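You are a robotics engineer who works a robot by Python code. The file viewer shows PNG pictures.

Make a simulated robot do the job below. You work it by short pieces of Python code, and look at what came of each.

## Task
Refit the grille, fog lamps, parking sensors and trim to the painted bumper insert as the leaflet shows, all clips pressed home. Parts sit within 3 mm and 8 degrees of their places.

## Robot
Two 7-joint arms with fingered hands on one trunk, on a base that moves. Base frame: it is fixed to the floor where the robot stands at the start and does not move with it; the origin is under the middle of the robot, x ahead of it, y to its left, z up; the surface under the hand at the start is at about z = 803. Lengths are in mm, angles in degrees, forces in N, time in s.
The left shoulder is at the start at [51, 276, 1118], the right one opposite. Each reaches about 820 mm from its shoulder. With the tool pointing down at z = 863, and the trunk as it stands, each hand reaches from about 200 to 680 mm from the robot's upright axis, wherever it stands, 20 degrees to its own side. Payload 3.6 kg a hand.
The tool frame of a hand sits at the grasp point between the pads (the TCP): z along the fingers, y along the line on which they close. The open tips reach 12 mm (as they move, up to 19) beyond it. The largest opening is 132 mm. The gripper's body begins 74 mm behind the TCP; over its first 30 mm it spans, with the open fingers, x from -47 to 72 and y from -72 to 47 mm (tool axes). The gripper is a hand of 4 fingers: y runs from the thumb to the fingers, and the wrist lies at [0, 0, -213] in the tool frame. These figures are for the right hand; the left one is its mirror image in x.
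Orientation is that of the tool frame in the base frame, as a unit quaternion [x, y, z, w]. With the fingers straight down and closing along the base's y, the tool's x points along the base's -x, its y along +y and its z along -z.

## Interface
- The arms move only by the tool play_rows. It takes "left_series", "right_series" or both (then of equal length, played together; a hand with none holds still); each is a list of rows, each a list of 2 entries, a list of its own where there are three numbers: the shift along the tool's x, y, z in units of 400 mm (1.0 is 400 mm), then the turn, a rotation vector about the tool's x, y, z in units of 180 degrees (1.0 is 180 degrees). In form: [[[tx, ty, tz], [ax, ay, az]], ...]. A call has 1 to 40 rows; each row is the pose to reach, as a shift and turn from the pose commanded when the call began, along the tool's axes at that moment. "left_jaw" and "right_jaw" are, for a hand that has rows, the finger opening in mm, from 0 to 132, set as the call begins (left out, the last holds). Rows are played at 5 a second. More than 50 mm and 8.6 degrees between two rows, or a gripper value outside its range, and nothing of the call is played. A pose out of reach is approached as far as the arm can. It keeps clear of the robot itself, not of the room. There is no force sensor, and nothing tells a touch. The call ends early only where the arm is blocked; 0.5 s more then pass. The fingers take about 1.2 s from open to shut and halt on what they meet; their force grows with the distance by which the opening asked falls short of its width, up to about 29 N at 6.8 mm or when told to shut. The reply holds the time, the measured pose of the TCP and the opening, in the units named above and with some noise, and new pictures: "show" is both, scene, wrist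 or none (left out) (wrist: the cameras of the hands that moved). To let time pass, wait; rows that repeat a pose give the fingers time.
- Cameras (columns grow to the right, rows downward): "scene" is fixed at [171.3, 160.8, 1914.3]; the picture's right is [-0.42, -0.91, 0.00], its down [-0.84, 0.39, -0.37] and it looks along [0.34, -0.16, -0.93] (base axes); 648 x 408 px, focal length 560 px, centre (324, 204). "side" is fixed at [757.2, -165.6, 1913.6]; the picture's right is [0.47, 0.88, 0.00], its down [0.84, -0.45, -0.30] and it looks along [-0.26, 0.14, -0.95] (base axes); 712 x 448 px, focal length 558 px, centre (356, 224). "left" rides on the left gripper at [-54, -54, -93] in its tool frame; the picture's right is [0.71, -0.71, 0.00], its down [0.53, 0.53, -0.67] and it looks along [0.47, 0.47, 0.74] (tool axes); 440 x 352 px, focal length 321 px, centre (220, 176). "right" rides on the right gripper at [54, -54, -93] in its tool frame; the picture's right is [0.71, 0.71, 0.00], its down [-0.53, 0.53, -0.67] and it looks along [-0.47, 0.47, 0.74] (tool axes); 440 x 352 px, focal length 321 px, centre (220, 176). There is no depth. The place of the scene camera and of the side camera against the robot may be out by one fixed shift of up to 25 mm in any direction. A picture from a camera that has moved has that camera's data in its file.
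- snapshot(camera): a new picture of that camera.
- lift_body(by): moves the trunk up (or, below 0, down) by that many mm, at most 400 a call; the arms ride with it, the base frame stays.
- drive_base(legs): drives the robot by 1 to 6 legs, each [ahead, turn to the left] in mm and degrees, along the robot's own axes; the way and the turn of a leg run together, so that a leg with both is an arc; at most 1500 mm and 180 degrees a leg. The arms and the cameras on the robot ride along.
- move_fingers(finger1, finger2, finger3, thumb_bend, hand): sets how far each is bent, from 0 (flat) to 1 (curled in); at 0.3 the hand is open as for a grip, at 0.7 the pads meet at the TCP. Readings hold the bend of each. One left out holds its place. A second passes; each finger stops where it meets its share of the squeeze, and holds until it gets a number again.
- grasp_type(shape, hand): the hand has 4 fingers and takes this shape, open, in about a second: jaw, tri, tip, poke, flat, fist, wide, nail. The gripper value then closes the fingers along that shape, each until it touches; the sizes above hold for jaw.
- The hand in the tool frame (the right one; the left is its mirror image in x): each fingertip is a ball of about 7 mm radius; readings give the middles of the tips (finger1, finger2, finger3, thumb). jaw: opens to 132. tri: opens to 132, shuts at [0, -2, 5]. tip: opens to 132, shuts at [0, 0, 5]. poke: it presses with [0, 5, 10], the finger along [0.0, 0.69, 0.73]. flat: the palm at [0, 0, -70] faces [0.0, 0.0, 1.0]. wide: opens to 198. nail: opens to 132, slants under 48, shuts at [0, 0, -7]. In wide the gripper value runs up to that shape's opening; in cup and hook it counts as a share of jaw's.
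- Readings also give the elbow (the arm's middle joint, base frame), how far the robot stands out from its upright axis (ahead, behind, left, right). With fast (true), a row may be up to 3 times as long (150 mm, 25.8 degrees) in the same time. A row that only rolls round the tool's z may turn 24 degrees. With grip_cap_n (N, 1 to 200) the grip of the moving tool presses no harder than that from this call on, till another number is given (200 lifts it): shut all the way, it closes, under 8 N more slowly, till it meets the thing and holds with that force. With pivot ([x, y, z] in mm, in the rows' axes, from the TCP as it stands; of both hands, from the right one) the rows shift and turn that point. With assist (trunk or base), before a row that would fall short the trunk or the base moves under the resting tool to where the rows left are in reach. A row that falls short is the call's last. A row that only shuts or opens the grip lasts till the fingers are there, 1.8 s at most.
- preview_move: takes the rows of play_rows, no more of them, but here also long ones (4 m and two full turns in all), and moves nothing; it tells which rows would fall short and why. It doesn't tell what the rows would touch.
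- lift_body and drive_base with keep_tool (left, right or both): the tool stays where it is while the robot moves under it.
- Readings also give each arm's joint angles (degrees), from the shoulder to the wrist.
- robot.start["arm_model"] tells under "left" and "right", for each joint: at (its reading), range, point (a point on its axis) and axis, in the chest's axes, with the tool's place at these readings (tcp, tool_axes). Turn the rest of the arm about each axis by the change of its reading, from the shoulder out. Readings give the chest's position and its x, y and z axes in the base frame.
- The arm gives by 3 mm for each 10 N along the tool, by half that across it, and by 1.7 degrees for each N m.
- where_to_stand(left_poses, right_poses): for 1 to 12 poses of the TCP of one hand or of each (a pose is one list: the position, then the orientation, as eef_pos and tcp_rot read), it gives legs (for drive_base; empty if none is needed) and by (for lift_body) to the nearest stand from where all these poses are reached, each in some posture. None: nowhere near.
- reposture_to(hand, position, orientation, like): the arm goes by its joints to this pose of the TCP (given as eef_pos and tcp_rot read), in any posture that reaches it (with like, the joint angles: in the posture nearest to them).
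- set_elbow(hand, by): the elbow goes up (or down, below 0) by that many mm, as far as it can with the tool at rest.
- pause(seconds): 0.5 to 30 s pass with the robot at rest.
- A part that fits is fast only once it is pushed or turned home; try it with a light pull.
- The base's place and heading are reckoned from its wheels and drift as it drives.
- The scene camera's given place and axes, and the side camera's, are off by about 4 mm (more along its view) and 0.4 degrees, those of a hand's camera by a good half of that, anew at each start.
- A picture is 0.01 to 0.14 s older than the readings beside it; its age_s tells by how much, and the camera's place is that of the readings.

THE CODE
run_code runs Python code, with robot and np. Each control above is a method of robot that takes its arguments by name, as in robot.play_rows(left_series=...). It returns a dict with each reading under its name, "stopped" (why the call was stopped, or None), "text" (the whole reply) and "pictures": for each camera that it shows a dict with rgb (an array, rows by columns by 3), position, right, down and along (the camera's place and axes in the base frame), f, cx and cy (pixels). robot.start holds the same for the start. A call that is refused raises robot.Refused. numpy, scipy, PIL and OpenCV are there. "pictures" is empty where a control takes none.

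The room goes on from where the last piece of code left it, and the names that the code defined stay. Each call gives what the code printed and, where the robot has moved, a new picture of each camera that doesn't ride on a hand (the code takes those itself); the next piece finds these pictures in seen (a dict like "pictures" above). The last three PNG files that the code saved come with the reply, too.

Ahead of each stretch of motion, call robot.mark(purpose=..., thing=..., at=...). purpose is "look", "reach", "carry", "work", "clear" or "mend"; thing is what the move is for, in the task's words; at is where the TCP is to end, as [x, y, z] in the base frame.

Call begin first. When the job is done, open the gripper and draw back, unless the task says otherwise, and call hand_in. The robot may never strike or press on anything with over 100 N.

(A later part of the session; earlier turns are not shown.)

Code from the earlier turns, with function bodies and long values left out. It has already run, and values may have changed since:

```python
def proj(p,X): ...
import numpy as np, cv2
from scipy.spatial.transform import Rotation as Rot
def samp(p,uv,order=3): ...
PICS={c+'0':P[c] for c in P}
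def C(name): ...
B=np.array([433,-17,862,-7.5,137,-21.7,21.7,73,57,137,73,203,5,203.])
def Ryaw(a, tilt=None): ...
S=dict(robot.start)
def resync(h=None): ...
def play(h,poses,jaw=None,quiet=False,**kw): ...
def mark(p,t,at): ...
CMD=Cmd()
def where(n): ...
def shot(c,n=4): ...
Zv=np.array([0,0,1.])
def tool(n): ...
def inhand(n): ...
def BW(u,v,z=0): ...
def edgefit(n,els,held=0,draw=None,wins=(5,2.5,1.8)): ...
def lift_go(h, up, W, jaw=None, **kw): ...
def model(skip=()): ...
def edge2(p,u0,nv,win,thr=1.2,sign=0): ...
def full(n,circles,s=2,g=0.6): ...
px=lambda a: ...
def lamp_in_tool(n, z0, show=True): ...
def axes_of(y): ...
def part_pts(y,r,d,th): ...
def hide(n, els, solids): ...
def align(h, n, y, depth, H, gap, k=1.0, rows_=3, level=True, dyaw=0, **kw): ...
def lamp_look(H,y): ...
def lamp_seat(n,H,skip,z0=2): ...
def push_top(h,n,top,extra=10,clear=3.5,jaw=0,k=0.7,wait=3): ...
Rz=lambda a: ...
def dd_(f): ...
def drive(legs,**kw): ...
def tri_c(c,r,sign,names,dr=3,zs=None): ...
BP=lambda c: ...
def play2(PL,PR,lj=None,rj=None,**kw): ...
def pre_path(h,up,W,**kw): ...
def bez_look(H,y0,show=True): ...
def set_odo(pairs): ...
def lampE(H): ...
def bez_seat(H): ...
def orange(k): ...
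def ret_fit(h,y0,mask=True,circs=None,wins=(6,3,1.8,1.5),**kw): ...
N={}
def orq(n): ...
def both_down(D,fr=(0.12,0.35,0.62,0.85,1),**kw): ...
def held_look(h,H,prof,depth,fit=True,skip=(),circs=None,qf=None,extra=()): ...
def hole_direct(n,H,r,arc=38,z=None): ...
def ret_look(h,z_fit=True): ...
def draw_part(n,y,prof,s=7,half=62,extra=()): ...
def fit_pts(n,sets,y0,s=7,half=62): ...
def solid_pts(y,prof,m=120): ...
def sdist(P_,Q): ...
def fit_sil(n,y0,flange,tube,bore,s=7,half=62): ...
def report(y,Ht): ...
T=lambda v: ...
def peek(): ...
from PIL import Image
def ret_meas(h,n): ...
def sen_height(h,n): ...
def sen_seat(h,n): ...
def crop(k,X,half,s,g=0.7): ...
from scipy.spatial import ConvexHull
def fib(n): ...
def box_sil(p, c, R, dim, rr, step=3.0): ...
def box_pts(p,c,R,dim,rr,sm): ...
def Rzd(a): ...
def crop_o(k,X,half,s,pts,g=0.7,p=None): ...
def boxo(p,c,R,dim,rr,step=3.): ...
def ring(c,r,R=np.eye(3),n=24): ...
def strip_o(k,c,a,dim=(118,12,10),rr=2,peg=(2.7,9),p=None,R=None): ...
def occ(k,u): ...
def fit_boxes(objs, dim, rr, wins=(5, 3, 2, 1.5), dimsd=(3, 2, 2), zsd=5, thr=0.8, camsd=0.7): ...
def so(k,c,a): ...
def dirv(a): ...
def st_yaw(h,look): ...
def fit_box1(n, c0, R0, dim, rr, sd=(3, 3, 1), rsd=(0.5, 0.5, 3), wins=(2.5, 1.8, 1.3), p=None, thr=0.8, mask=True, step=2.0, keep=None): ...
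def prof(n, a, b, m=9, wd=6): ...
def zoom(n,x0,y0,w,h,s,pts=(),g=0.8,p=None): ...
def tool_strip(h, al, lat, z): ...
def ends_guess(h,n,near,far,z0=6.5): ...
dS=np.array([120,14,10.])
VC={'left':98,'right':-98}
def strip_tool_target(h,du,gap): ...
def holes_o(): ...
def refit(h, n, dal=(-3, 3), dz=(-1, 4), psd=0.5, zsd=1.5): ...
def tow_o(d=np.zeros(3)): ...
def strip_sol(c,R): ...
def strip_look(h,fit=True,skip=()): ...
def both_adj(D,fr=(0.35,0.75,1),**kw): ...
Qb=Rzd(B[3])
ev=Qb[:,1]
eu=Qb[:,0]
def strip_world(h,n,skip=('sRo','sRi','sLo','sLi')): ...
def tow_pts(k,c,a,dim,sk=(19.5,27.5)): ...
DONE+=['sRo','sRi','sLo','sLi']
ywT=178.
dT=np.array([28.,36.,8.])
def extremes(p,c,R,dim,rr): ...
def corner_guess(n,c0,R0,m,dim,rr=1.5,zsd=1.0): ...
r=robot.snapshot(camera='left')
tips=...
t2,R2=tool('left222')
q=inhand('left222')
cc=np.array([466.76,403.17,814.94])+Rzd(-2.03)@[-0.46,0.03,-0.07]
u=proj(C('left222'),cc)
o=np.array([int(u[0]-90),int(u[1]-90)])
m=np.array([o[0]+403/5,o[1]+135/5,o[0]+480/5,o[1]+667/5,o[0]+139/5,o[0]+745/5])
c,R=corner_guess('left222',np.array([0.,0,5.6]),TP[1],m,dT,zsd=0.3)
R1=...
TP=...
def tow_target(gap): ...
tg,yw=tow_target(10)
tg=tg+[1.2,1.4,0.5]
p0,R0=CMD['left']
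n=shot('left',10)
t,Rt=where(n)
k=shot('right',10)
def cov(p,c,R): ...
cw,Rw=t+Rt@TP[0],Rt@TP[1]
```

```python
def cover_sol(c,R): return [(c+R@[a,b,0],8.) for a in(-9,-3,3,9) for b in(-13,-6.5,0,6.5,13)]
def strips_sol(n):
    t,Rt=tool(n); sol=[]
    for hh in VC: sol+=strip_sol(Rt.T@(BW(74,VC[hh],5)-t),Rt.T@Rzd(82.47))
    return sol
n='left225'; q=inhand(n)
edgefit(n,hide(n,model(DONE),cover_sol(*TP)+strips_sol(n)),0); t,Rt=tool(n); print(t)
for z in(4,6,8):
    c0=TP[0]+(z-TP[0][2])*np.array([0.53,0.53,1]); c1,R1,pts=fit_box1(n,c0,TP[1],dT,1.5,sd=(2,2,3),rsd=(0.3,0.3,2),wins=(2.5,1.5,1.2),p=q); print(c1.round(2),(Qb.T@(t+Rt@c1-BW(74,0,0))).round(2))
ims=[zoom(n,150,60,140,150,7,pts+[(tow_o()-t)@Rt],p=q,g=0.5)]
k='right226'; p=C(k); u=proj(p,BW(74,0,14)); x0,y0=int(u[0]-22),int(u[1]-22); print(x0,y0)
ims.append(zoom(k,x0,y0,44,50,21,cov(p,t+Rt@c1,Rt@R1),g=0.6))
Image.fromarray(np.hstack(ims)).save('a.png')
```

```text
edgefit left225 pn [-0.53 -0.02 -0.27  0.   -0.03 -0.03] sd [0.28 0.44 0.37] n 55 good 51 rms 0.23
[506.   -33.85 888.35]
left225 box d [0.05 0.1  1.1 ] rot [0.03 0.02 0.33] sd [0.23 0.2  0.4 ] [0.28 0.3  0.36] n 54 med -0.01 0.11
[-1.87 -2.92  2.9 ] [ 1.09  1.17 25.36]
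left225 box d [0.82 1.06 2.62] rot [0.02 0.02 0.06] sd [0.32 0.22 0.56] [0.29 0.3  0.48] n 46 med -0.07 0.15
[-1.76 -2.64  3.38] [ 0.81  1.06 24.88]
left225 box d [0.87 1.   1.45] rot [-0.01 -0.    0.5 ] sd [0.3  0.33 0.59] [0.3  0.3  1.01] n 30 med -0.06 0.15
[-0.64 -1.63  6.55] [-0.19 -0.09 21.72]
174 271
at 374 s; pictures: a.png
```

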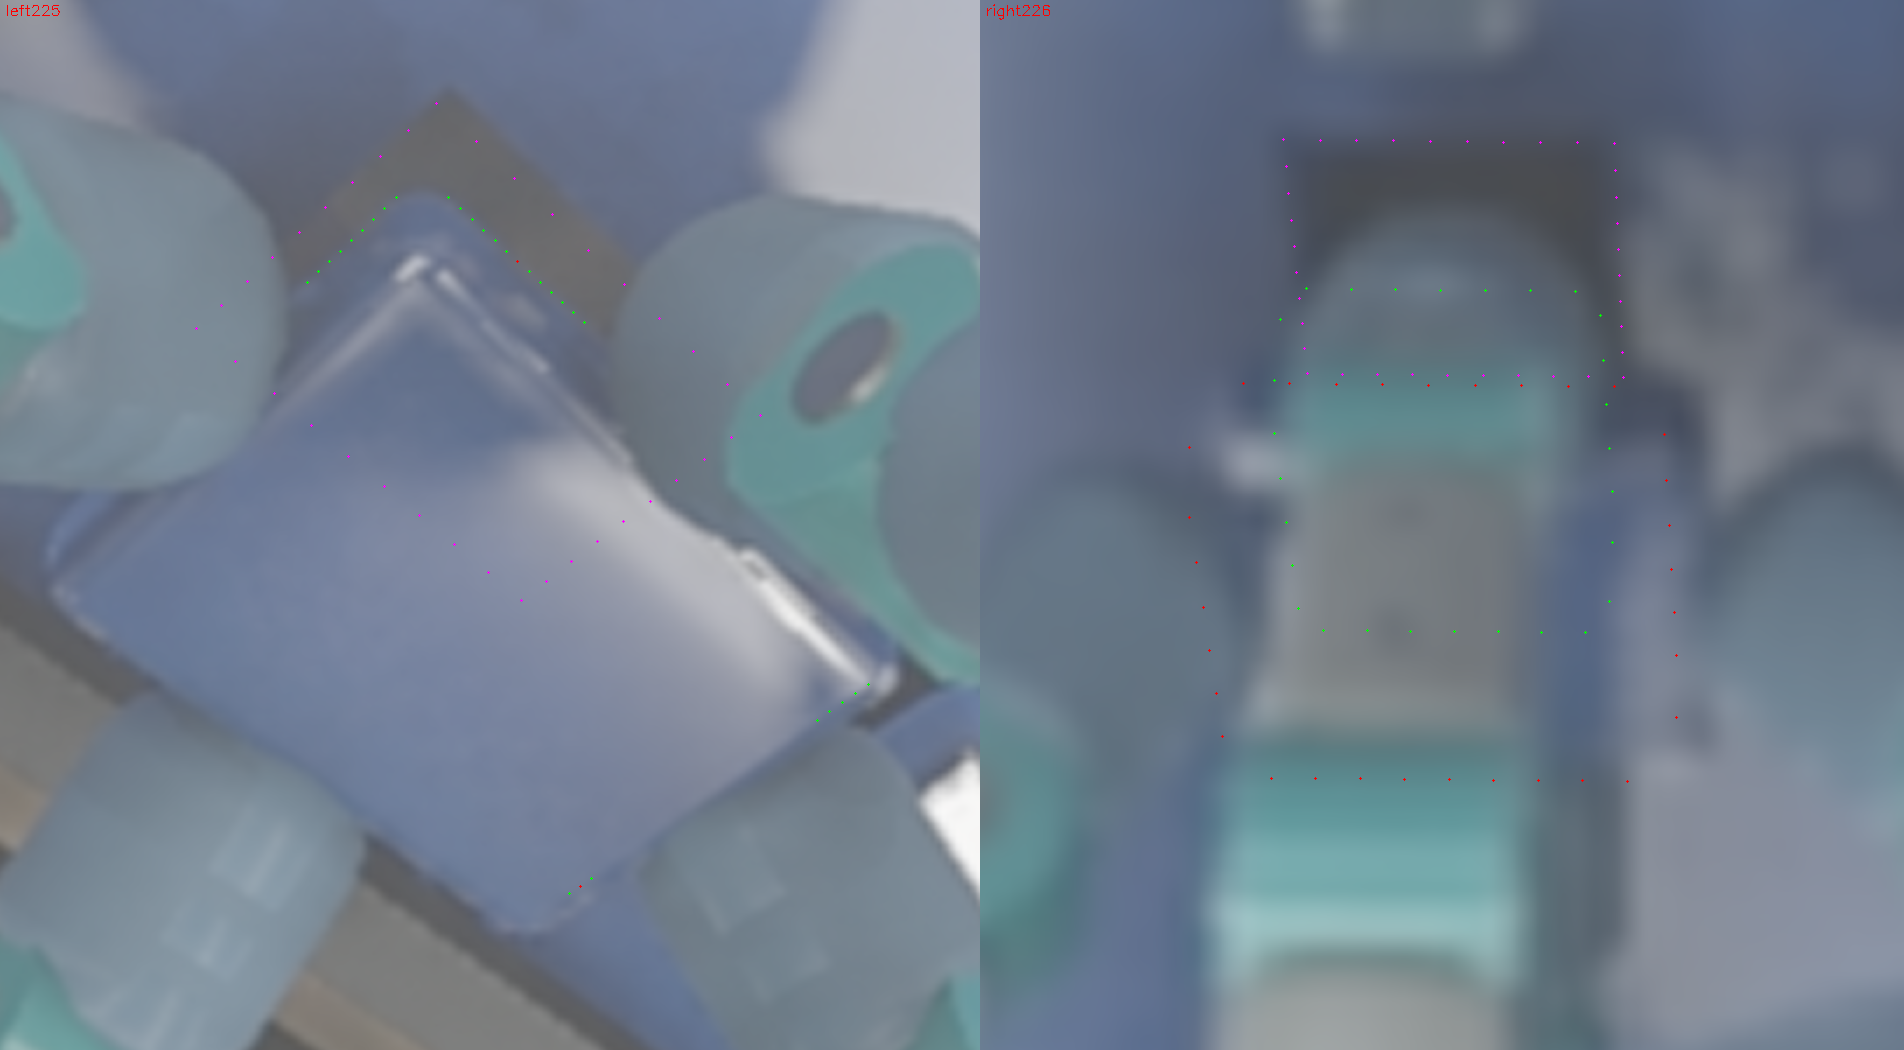

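```python
def hole_fit(n,c,R,wins=(4,2.5,1.5)):
    # the two near edges of the tow hole, as far as they show; returns its offset (u,v)
    p=C(n); q=inhand(n); d=np.zeros(2); t,Rt=tool(n); hull=ConvexHull(proj(q,boxo(q,c,R,dT,2,1.)))
    E=[(np.array([BW(84.25,v,0) for v in np.arange(13.4,0,-0.5)]),eu,0),(np.array([BW(u,14.2,0) for u in np.arange(83.45,70,-0.5)]),ev,1)]
    for w in wins:
        for X0,nr,i in E:
            X=X0+eu*d[0]+ev*d[1]; u0=proj(p,X); tn=proj(p,X+0.1*np.cross(Zv,nr))-u0; nv=np.stack([tn[:,1],-tn[:,0]],1); nv/=np.linalg.norm(nv,axis=1)[:,None]
            g=np.sum(nv*(proj(p,X+nr)-u0),1); U,ok_=edge2(p,u0,nv,w,thr=0.6,sign=0)
            ok_&=(~occ(n,u0))&((u0@hull.equations[:,:2].T+hull.equations[:,2]).max(1)>2.0)
            if ok_.sum(): e=np.sum((U-u0)*nv,1)[ok_]/g[ok_]; d[i]+=np.median(e)
            if w==wins[-1]: print(' edge',i,ok_.sum(),np.round(e.std(),2))
    return d
n='left225'; q=inhand(n); t,Rt=tool(n)
dH=hole_fit(n,np.array([-0.3,-1.3,5.9]),TP[1]); print('hole offset',dH)
for dim,rr in(((28,36,8),2),((29,37,8),2),((30,38,8),2)):
    dim=np.array(dim,float); z=2.5+(dim[0]-28)*3; c0=np.array([-1.87,-2.92,2.9])+(z-2.9)*np.array([0.53,0.53,1])
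    c1,R1,pts=fit_box1(n,c0,TP[1],dim,rr,sd=(2,2,3),rsd=(0.3,0.3,2),wins=(2,1.5,1.2),p=q,thr=0.5); e=Qb.T@(t+Rt@c1-BW(74,0,0)); print(dim,c1.round(2),'cover-hole',(e-np.r_[dH,0]).round(2))
p=C('right226')
for row in(289.5,290.5,291.5,293,294):
    xs=np.arange(180,213,1.)+0.5; g=samp(p,np.stack([xs,0*xs+row],1)); print(row,g.mean(1).round(0).astype(int).tolist())
xs=np.arange(180,213,1.)+0.5; print('hole',samp(p,np.stack([xs,0*xs+279.5],1)).mean(1).round(0).astype(int).tolist())
for du in(0,-2): print(du,[proj(p,BW(74+du+s_*14.5,-18,22)).round(2) for s_ in(1,-1)],[proj(p,BW(74+s_*10.25,-10,0)).round(2) for s_ in(1,-1)])
```

```text
edge 0 27 0.05
 edge 1 26 0.08
hole offset [1.34 0.24]
left225 box d [0.31 0.32 0.69] rot [0.04 0.02 0.28] sd [0.24 0.2  0.41] [0.28 0.3  0.38] n 51 med -0.01 0.11
[28. 36.  8.] [-2.39 -3.45  1.81] cover-hole [ 0.27  1.46 26.45]
left225 box d [0.43 0.46 0.9 ] rot [0.01 0.03 0.5 ] sd [0.23 0.2  0.39] [0.28 0.29 0.37] n 50 med -0.0 0.1
[29. 37.  8.] [-0.94 -1.98  4.6 ] cover-hole [-1.18 -0.01 23.67]
left225 box d [0.55 0.58 1.11] rot [-0.03  0.02  0.67] sd [0.23 0.21 0.4 ] [0.28 0.29 0.37] n 51 med -0.01 0.11
[30. 38.  8.] [ 0.53 -0.51  7.39] cover-hole [-2.64 -1.51 20.89]
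289.5 [[50, 59, 81], [49, 58, 79], [48, 56, 77], [46, 54, 76], [46, 55, 76], [46, 55, 77], [38, 47, 68], [34, 46, 66], [42, 62, 78], [50, 78, 90], [48, 82, 90], [46, 81, 89], [45, 81, 88], [45, 80, 87], [45, 80, 86], [45, 80, 86], [45, 80, 86], [45, 79, 86], [46, 80, 87], [50, 82, 90], [56, 84, 93], [49, 70, 81], [44, 58, 69], [36, 45, 56], [32, 38, 49], [33, 38, 50], [35, 40, 52], [41, 46, 57], [55, 59, 69], [68, 72, 81], [71, 76, 85], [64, 69, 79], [60, 65, 76]]
290.5 [[50, 59, 82], [49, 58, 80], [48, 57, 79], [47, 56, 78], [49, 58, 80], [52, 61, 83], [42, 52, 73], [38, 51, 70], [48, 71, 86], [54, 88, 98], [50, 90, 97], [48, 90, 96], [48, 90, 96], [48, 89, 94], [48, 89, 94], [48, 88, 94], [48, 88, 94], [48, 89, 94], [49, 89, 95], [54, 91, 97], [60, 90, 98], [52, 74, 84], [45, 59, 71], [34, 44, 56], [31, 38, 51], [32, 38, 52], [32, 38, 51], [34, 38, 51], [51, 55, 66], [73, 78, 87], [75, 80, 90], [67, 73, 83], [66, 72, 82]]
291.5 [[51, 60, 82], [49, 58, 80], [48, 57, 79], [48, 57, 80], [53, 62, 84], [61, 70, 91], [61, 70, 89], [56, 70, 87], [56, 79, 92], [58, 91, 100], [55, 94, 101], [53, 93, 98], [52, 91, 97], [53, 91, 96], [53, 91, 96], [53, 90, 96], [52, 90, 95], [52, 91, 96], [53, 91, 96], [55, 91, 97], [60, 90, 97], [54, 76, 86], [46, 60, 73], [35, 44, 58], [33, 40, 55], [35, 42, 57], [36, 42, 57], [31, 37, 51], [47, 52, 64], [76, 81, 91], [79, 84, 94], [72, 77, 87], [67, 73, 83]]
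293 [[46, 56, 75], [44, 53, 72], [45, 54, 73], [46, 55, 75], [50, 58, 77], [67, 75, 93], [97, 105, 121], [99, 111, 124], [87, 105, 116], [77, 102, 109], [66, 93, 98], [61, 86, 91], [60, 82, 87], [61, 82, 86], [60, 81, 86], [59, 79, 84], [57, 78, 83], [57, 80, 84], [56, 80, 84], [57, 81, 86], [60, 82, 90], [56, 73, 84], [47, 60, 76], [44, 54, 72], [47, 55, 74], [50, 58, 76], [49, 56, 74], [39, 46, 62], [47, 54, 68], [76, 82, 93], [78, 84, 95], [68, 74, 84], [52, 59, 71]]
294 [[46, 58, 75], [42, 53, 70], [41, 51, 67], [42, 51, 68], [42, 51, 68], [52, 60, 77], [76, 84, 99], [80, 90, 103], [79, 93, 104], [79, 97, 104], [71, 88, 92], [68, 82, 86], [68, 79, 84], [67, 77, 83], [65, 76, 81], [65, 75, 81], [63, 74, 79], [61, 73, 77], [60, 74, 78], [62, 78, 83], [67, 84, 92], [59, 73, 87], [51, 63, 82], [47, 58, 79], [48, 58, 80], [50, 59, 81], [49, 58, 79], [42, 51, 69], [50, 57, 73], [70, 77, 90], [64, 70, 82], [50, 58, 69], [43, 51, 64]]
hole [[49, 59, 84], [48, 58, 83], [46, 56, 81], [45, 55, 78], [43, 53, 76], [42, 51, 74], [42, 51, 72], [41, 49, 68], [36, 43, 58], [32, 36, 48], [31, 35, 42], [31, 34, 40], [31, 34, 38], [32, 34, 39], [32, 34, 39], [32, 34, 39], [32, 34, 38], [32, 34, 38], [32, 34, 38], [33, 34, 38], [33, 34, 38], [32, 34, 37], [32, 34, 38], [32, 35, 42], [35, 40, 52], [41, 48, 61], [51, 58, 72], [58, 64, 79], [58, 64, 79], [54, 60, 75], [54, 60, 75], [52, 58, 73], [48, 54, 70]]
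0 [array([183.48, 291.97]), array([206.81, 292.21])] [array([188.63, 279.37]), array([204.27, 279.53])]
-2 [array([185.09, 291.98]), array([208.42, 292.23])] [array([188.63, 279.37]), array([204.27, 279.53])]
at 374 s; pictures: none, as the robot has not moved
```

```python
dT=np.array([29.35,37.35,8.])
c1,R1,pts=fit_box1(n,np.array([-0.45,-1.5,5.6]),TP[1]@Rzd(0.5),dT,2,sd=(2,2,0.3),rsd=(0.3,0.3,2),wins=(2,1.5,1.2),p=q,thr=0.5); TP=(c1,R1)
ax=Rt@R1[:,0]; dy=(B[3]-np.degrees(np.arctan2(ax[1],ax[0]))+90)%180-90; e=Qb.T@(t+Rt@c1-BW(74,0,0))-np.r_[dH,0]; print(c1,e,dy)
p0,R0=CMD['left']; d=-(eu*e[0]+ev*e[1])*0.8; dz=-(e[2]-12-3.8)
play('left',[(p0+d*min(1,3*f+0.2)+[0,0,dz*f],Rzd(dy*0.8*min(1,3*f+0.2))@R0) for f in(0.3,0.7,1)])
def tow_look():
    n=shot('left',10); N['left']=n; where(n); q=inhand(n)
    edgefit(n,hide(n,model(DONE),cover_sol(*TP)+strips_sol(n)),0); t,Rt=tool(n)
    c1,R1,pts=fit_box1(n,TP[0],TP[1],dT,2,sd=(1,1,0.3),rsd=(0.3,0.3,1),wins=(2,1.5,1.2),p=q,thr=0.5)
    try: d_=hole_fit(n,c1,R1)
    except Exception as ex: print(ex); d_=dH
    ax=Rt@R1[:,0]; dy=(B[3]-np.degrees(np.arctan2(ax[1],ax[0]))+90)%180-90; e=Qb.T@(t+Rt@c1-BW(74,0,0))
    print('in hand',c1.round(2),'hole',d_.round(2),'cover',e.round(2),'cover-hole',(e-np.r_[d_,0]).round(2),'dyaw',round(dy,2),S['left_fingertips'])
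    k=shot('right',10); p=C(k)
    Image.fromarray(np.hstack([zoom(n,150,60,140,150,7,pts+[(tow_o(eu*d_[0]+ev*d_[1])-t)@Rt],p=q,g=0.5),zoom(k,174,271,44,50,21,[boxo(p,BW(74-0.3,0,e[2]),Qb,dT,2,1.),tow_o()],g=0.6)])).save('a.png')
    return e-np.r_[d_,0],dy
e,dy=tow_look()
```

```text
left225 box d [-0.03 -0.02  0.02] rot [-0.    0.02  0.08] sd [0.15 0.15 0.24] [0.28 0.28 0.36] n 51 med -0.0 0.1
[-0.43 -1.47  5.58] [-1.69 -0.54 22.69] -0.7422044961762708
left t 375.2 pos [508.16 -33.29 880.7 ] err [-0.56 -1.19 -1.19] rot err [-0.07  0.25  0.38] yaw 172.9 w 28.9 stop None
left227 tool [506.97 -33.19 880.98] d [-1.75 -1.08 -0.92] drot [-0.13  0.23  0.35]
edgefit left227 pn [-0.01  0.   -0.24 -0.05 -0.01 -0.07] sd [0.27 0.6  0.38] n 45 good 41 rms 0.21
left227 box d [-0.04 -0.04 -0.03] rot [-0.02 -0.01 -0.02] sd [0.17 0.16 0.25] [0.29 0.29 0.49] n 42 med 0.08 0.11
cannot access local variable 'e' where it is not associated with a value
in hand [-0.39 -1.42  5.61] hole [1.34 0.24] cover [ 0.43  0.42 15.07] cover-hole [-0.91  0.18 15.07] dyaw -0.25 [[-22.7, -0.2, 5.9], [-0.1, 19.9, 5.2], [22.6, 0.1, 5.0], [-0.3, -19.3, 5.0]]
at 375 s; pictures: scene, side, a.png
```

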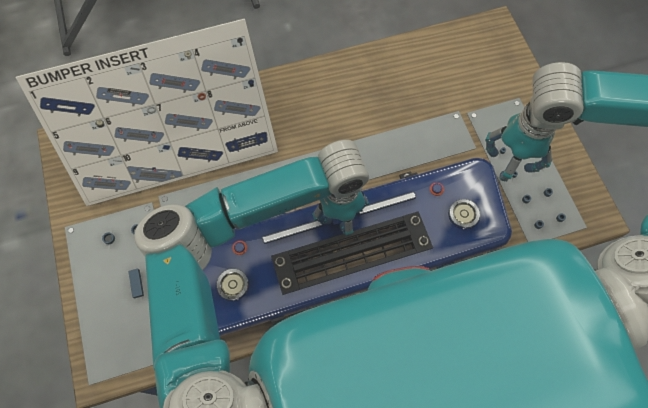

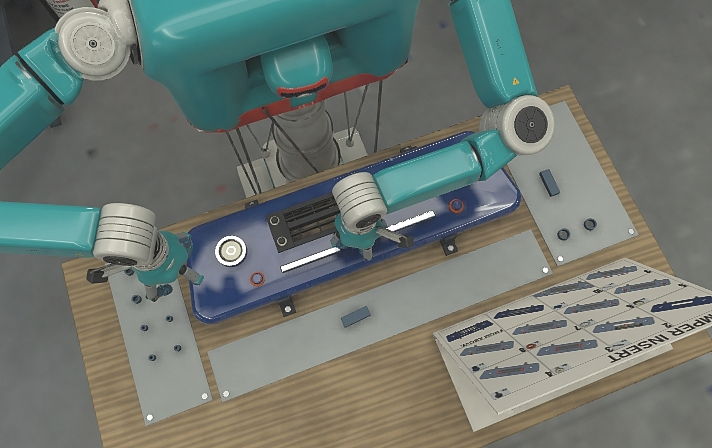

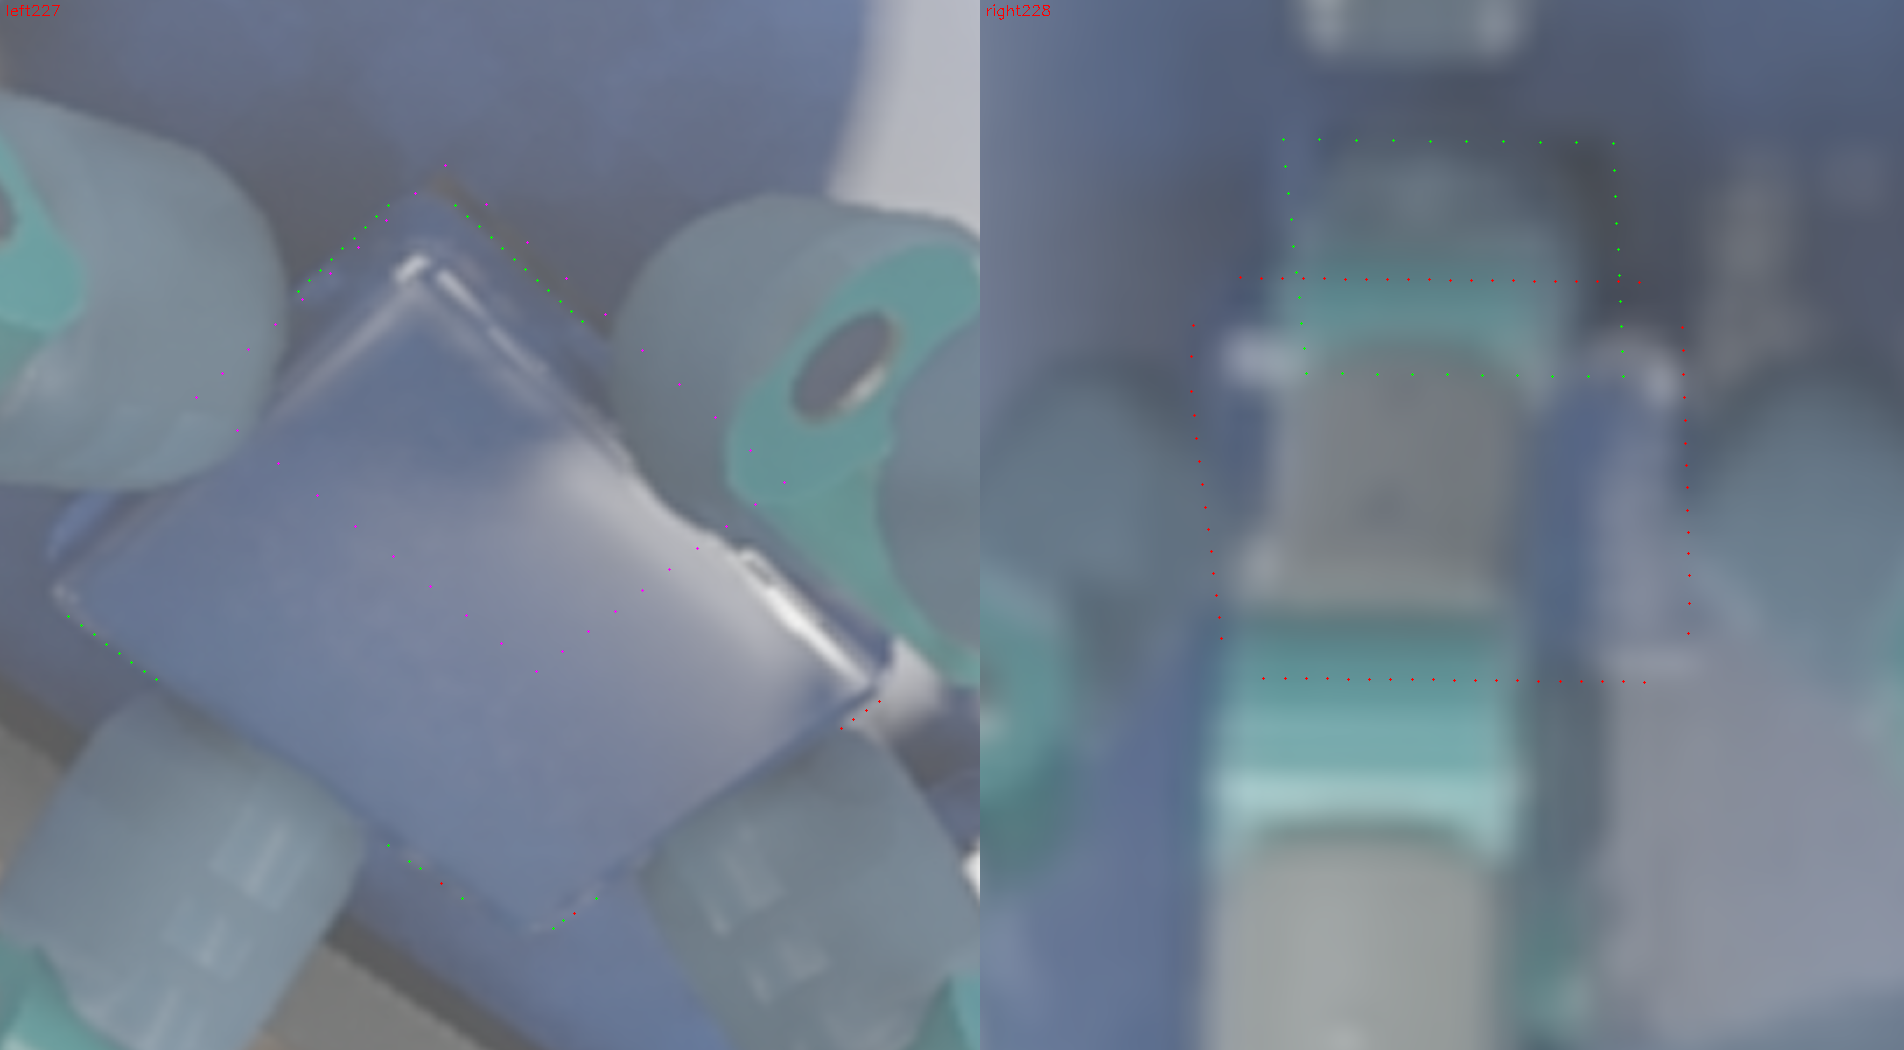

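```python
p0,R0=CMD['left']; d=eu*0.7-ev*0.1
play('left',[(p0+d+[0,0,-z],Rzd(-0.15)@R0) for z in(0.3,1.5,3,4.8,6.2,6.8)])
e,dy=tow_look()
```

```text
left t 376.9 pos [509.45 -32.09 874.4 ] err [ 0.05  0.21 -0.69] rot err [ 0.25  0.07 -0.11] yaw 172.2 w 28.9 stop None
left229 tool [508.7  -31.89 874.58] d [-0.7   0.41 -0.52] drot [ 0.25  0.05 -0.05]
edgefit left229 pn [-0.56  0.07  0.12 -0.02  0.01 -0.04] sd [0.29 0.6  0.38] n 37 good 31 rms 0.23
left229 box d [-0.06 -0.05 -0.07] rot [-0.   -0.02 -0.08] sd [0.19 0.17 0.26] [0.29 0.29 0.54] n 37 med 0.19 0.2
cannot access local variable 'e' where it is not associated with a value
in hand [-0.38 -1.4   5.65] hole [1.34 0.24] cover [1.41 1.97 9.  ] cover-hole [0.07 1.72 9.  ] dyaw 0.33 [[-22.7, -0.2, 5.9], [-0.1, 19.9, 5.2], [22.6, 0.1, 5.0], [-0.3, -19.3, 5.0]]
at 377 s; pictures: scene, side, a.png
```

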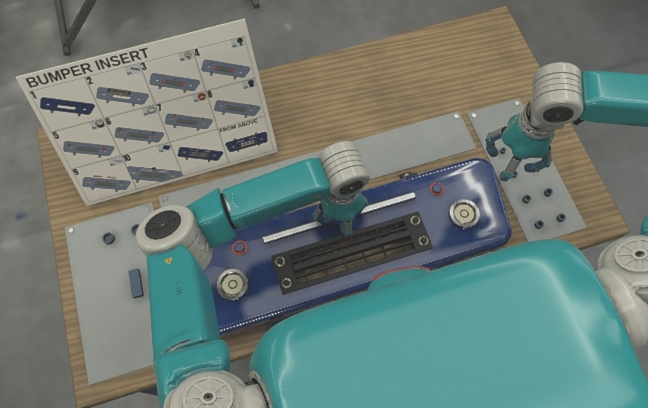

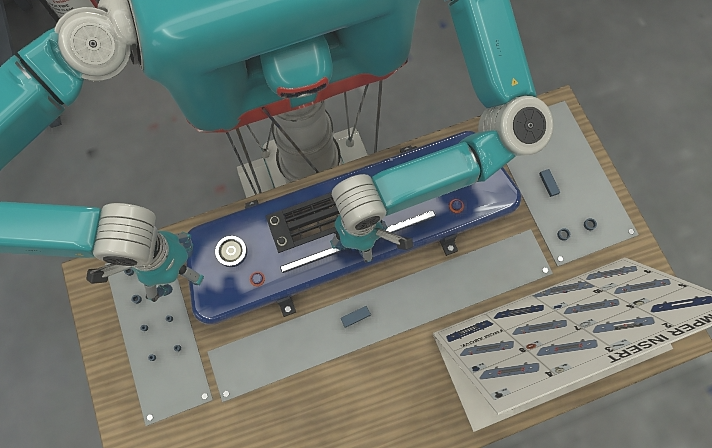

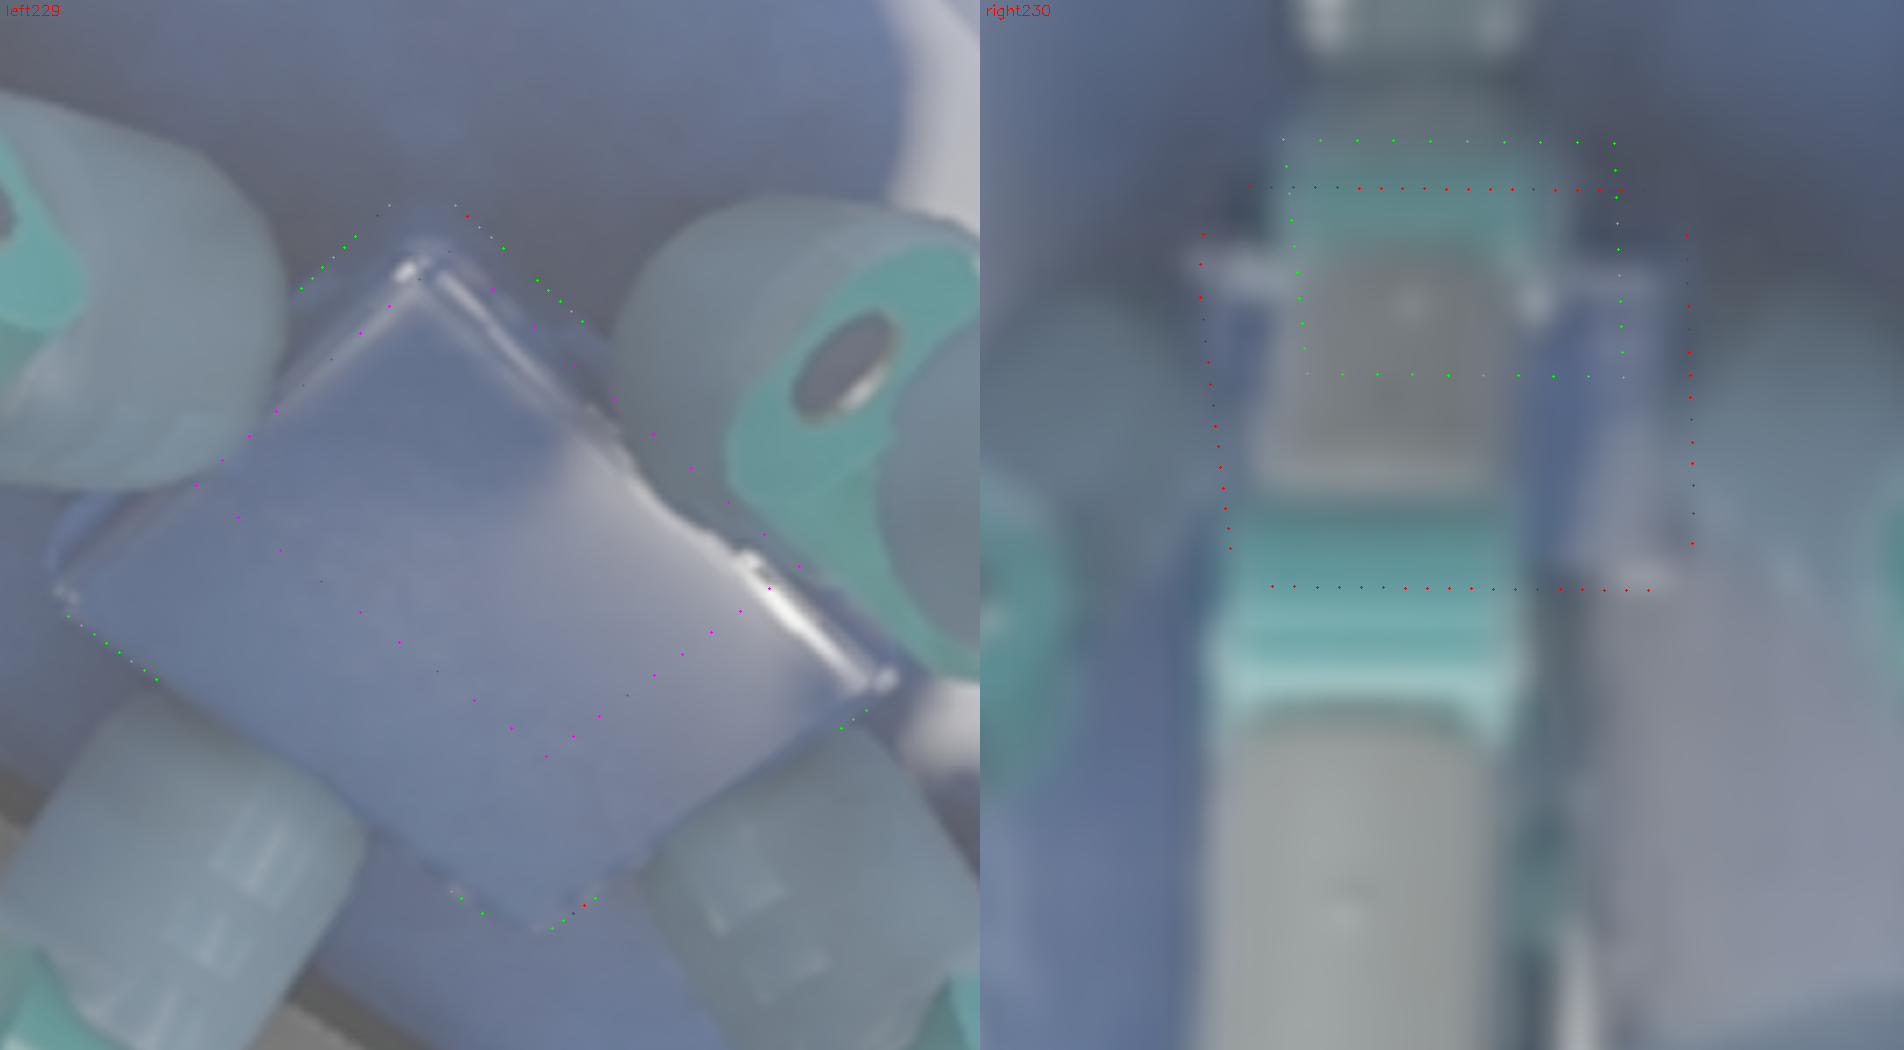

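```python
ims=[]
for n in('left225','left227','left229'):
    c,R,pts=fit_box1(n,BW(74.8,98,5),Rzd(82.47),dS,3,sd=(2,2,0.05),rsd=(0.05,0.05,0.1),wins=(4,2.5,1.5)); t,Rt=tool(n)
    s_=Qb.T@(c-BW(74,98,5)); e_=Qb.T@(t+Rt@TP[0]-BW(74,0,0)); print(n,'strip',s_.round(2),'cover - strip',(e_-s_).round(2))
    ims.append(zoom(n,40,0,140,90,4,pts))
Image.fromarray(np.hstack(ims)).save('a.png')
```

```text
left225 box d [ 0.04 -1.15 -0.  ] rot [ 0.   -0.    0.01] sd [0.11 0.09 0.05] [0.05 0.05 0.1 ] n 57 med -0.01 0.11
left225 strip [ 1.95  0.04 -0.  ] cover - strip [-2.29 -0.34 22.69]
left227 box d [-0.29 -0.96 -0.  ] rot [ 0.   -0.    0.03] sd [0.12 0.08 0.05] [0.05 0.05 0.1 ] n 83 med 0.01 0.1
left227 strip [ 1.76 -0.29 -0.  ] cover - strip [-1.28  0.75 15.09]
left229 box d [ 0.68 -0.11 -0.  ] rot [-0.   -0.    0.01] sd [0.21 0.09 0.05] [0.05 0.05 0.1 ] n 81 med -0.04 0.06
left229 strip [ 0.91  0.68 -0.  ] cover - strip [0.56 1.34 9.06]
at 377 s; pictures: a.png
```

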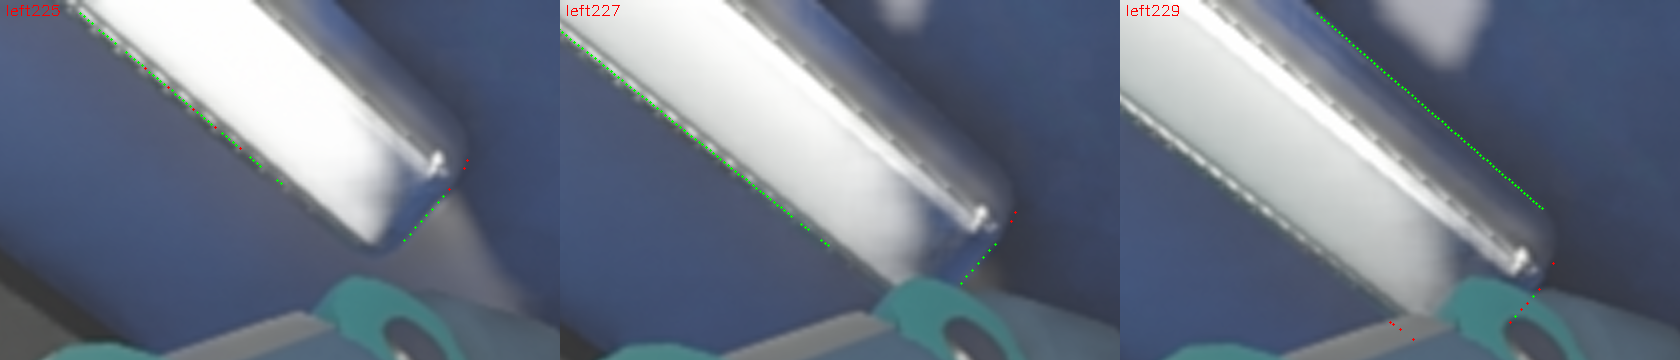

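```python
mark('work','tow cover',BW(74,0,21))
p0,R0=CMD['left']; dd=eu*1.0+ev*0.0
play('left',[(p0+dd*f+[0,0,z],R0) for f,z in((0,0),(0,0.3),(0,4),(0.5,10),(1,13.5))],jaw=39)
def cover_world(n):
    t,Rt=where(n); cw=BW(74,0,4)
    edgefit(n,hide(n,model(DONE+['tow']),cover_sol(Rt.T@(cw-t),Rt.T@Qb)+strips_sol(n)),0)
    cs,Rs,_=fit_box1(n,BW(74.8,98,5),Rzd(82.47),dS,3,sd=(2,2,0.05),rsd=(0.05,0.05,0.1),wins=(4,2.5,1.5))
    c,R,pts=fit_box1(n,cw+eu*1.3,Qb,dT,2,sd=(1,1,1),rsd=(1,1,1),wins=(4,2.5,1.5),thr=0.5)
    print('cover',(Qb.T@(c-BW(74,0,0))).round(2),'strip',(Qb.T@(cs-BW(74,98,5))).round(2))
    k=shot('right',10); p=C(k)
    Image.fromarray(np.hstack([zoom(n,140,40,160,150,7,pts+[boxo(C(n),cw+eu*1.3,Qb,dT,2)],g=0.6),zoom(k,174,266,44,50,21,[boxo(p,BW(74-0.3,0,4),Qb,dT,2,1.)],g=0.6)])).save('a.png')
n=shot('left',10); N['left']=n; cover_world(n)
```

```text
left t 379.0 pos [510.26 -32.98 888.5 ] err [-0.13 -0.56 -0.09] rot err [ 0.25  0.07 -0.04] yaw 172.3 w 38.5 stop None
left231 tool [510.61 -33.75 888.35] d [ 0.22 -1.33 -0.24] drot [ 0.23 -0.01 -0.03]
edgefit left231 pn [-1.15  0.21 -0.13  0.01 -0.01 -0.05] sd [0.25 0.43 0.36] n 60 good 54 rms 0.17
left231 box d [-0.07 -0.94 -0.  ] rot [-0.   -0.    0.02] sd [0.12 0.08 0.05] [0.05 0.05 0.1 ] n 73 med 0.02 0.08
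left231 box d [ 1.16  0.32 -0.  ] rot [-0.36 -0.02 -0.21] sd [0.28 0.23 0.51] [0.76 0.85 0.49] n 66 med -0.03 0.12
cover [2.46 0.32 4.  ] strip [ 1.74 -0.07 -0.  ]
at 379 s; pictures: scene, side
```

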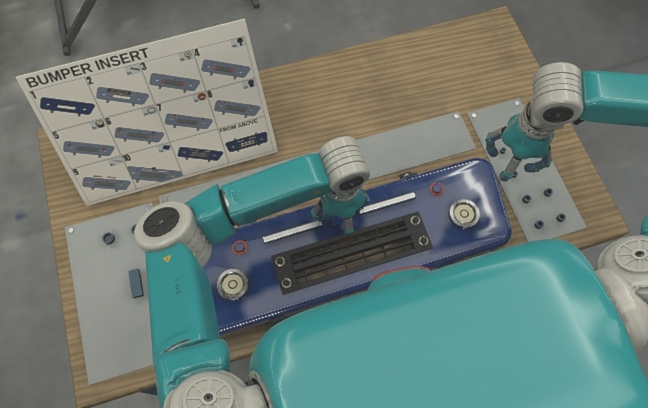

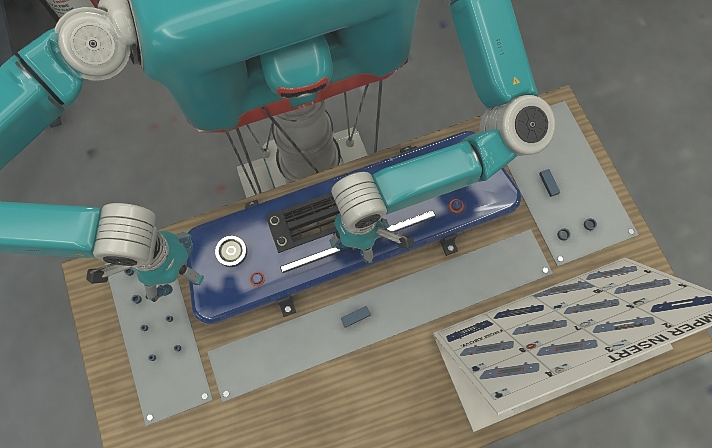

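```python
n='left231'; k=[x for x in PICS if x.startswith('right')][-1]; p=C(k); cw=BW(74,0,4)
Image.fromarray(np.hstack([zoom(n,140,40,160,150,5,[boxo(C(n),cw+eu*2.0,Qb,dT,2)],g=0.6),zoom(k,174,266,44,50,15,[boxo(p,BW(74-0.3,0,4),Qb,dT,2,1.)],g=0.6)])).save('d.png')
```

```text
at 379 s; pictures: d.png
```

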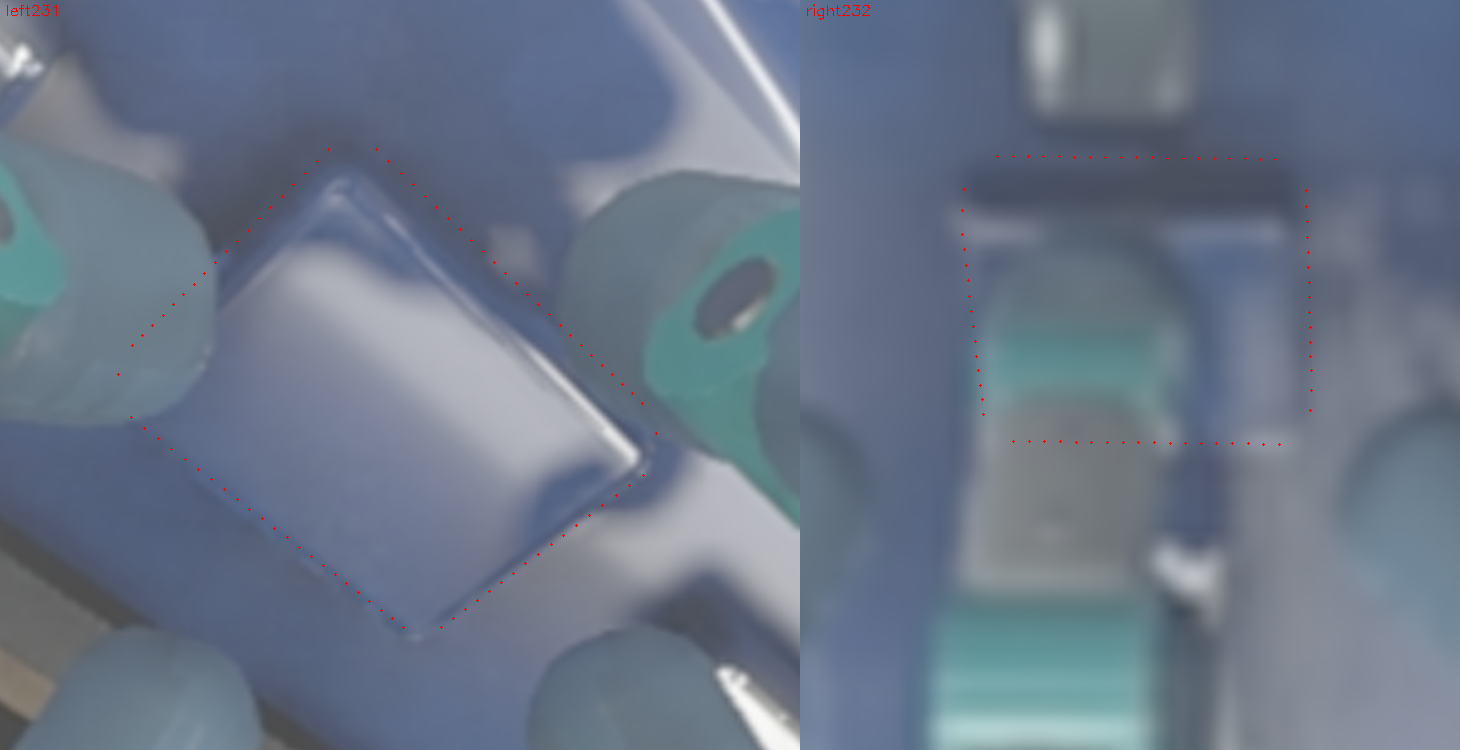

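```python
p0,R0=CMD['left']; L=17.3; zs=[0.0,0.5,2.5]+list(np.linspace(2.5,L,7)[1:])
r=play('left',[(p0-[0,0,z],R0) for z in zs],jaw=0,grip_cap_n=29)
if r['stopped']: resync('left')
n=shot('left',10); where(n); k=shot('right',10); p=C(k); print(S['left_fingertips'])
Image.fromarray(np.hstack([zoom(n,140,40,160,150,5,g=0.6),zoom(k,174,266,44,50,15,[boxo(p,BW(74-0.3,0,4),Qb,dT,2,1.)],g=0.6)])).save('e.png')
```

```text
left t 382.3 pos [508.36 -33.39 880.9 ] err [-2.03 -0.96  9.61] rot err [-0.42 -0.22 -0.27] yaw 172.1 w 0.0 stop None
left233 tool [508.69 -34.99 881.69] d [-1.69 -2.57 10.39] drot [-0.38 -0.22 -0.25]
[[-6.1, -0.1, 5.1], [0.3, 3.7, 6.0], [4.7, 0.6, 6.3], [-0.1, -3.4, 5.7]]
at 382 s; pictures: scene, side, e.png
```

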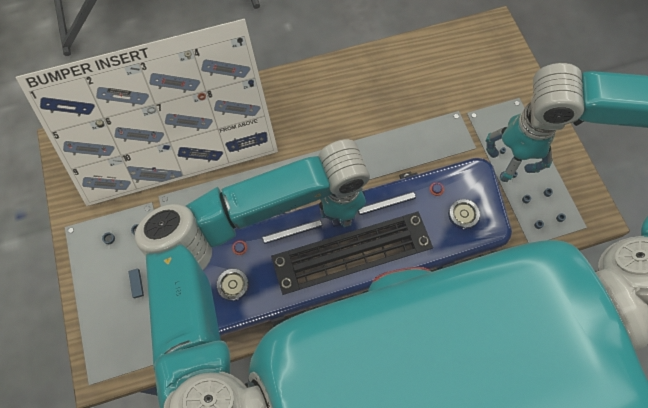

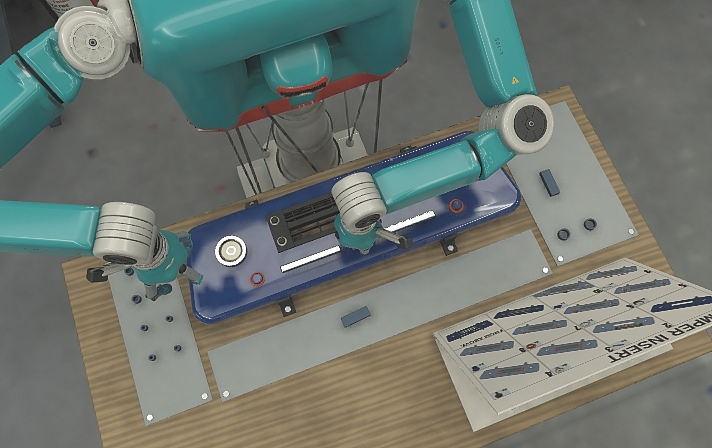

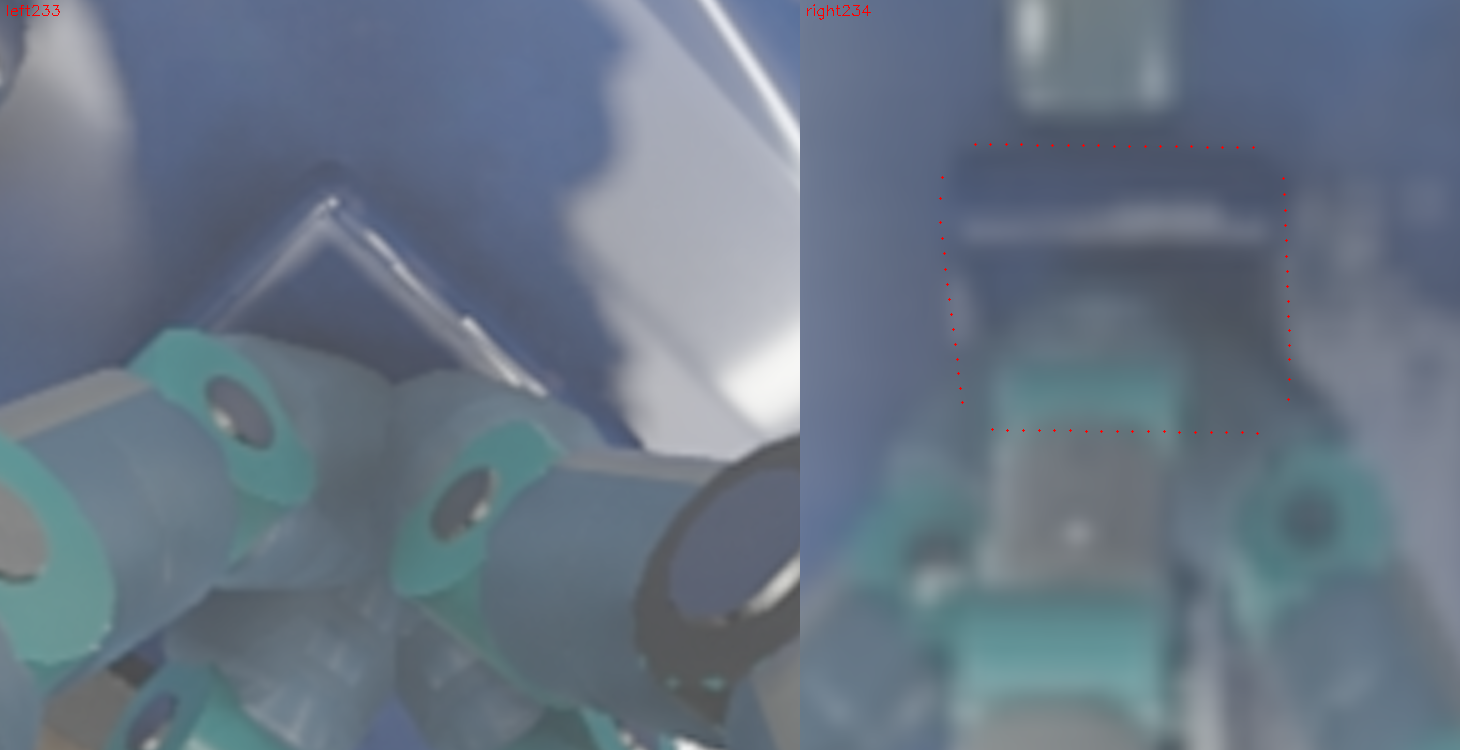

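```python
p0,R0=CMD['left']; mark('work','tow cover',BW(74,0,14))
play('left',[(p0+[0,0,z],R0) for z in(8,14,16)])
p0,R0=CMD['left']; z0=p0[2]; print(z0)
play('left',[(np.r_[p0[:2],z],R0) for z in(z0,z0,z0-1,883,878,875.3,874.4)],jaw=40)
n=shot('left',10); t,Rt=where(n); k=shot('right',10); p=C(k); print(S['left_fingertips'])
Image.fromarray(np.hstack([zoom(n,130,40,180,170,5,g=0.6),zoom(k,174,266,44,50,17,[boxo(p,BW(74-0.3,0,4),Qb,dT,2,1.)],g=0.6)])).save('f.png')
```

```text
left t 383.2 pos [509.05 -32.39 886.2 ] err [-1.34  0.04 -1.09] rot err [ 0.16 -0.01 -0.04] yaw 172.3 w 0.0 stop None
887.2949612752374
left t 385.7 pos [510.16 -33.28 873.7 ] err [-0.23 -0.86 -0.7 ] rot err [ 0.    0.   -0.04] yaw 172.3 w 40.0 stop None
left235 tool [509.96 -33.82 873.68] d [-0.43 -1.4  -0.72] drot [ 0.02 -0.02 -0.04]
[[-26.2, 0.0, 5.1], [-0.3, 26.9, 4.7], [26.4, -0.6, 5.1], [-0.3, -26.7, 4.9]]
at 386 s; pictures: scene, side, f.png
```

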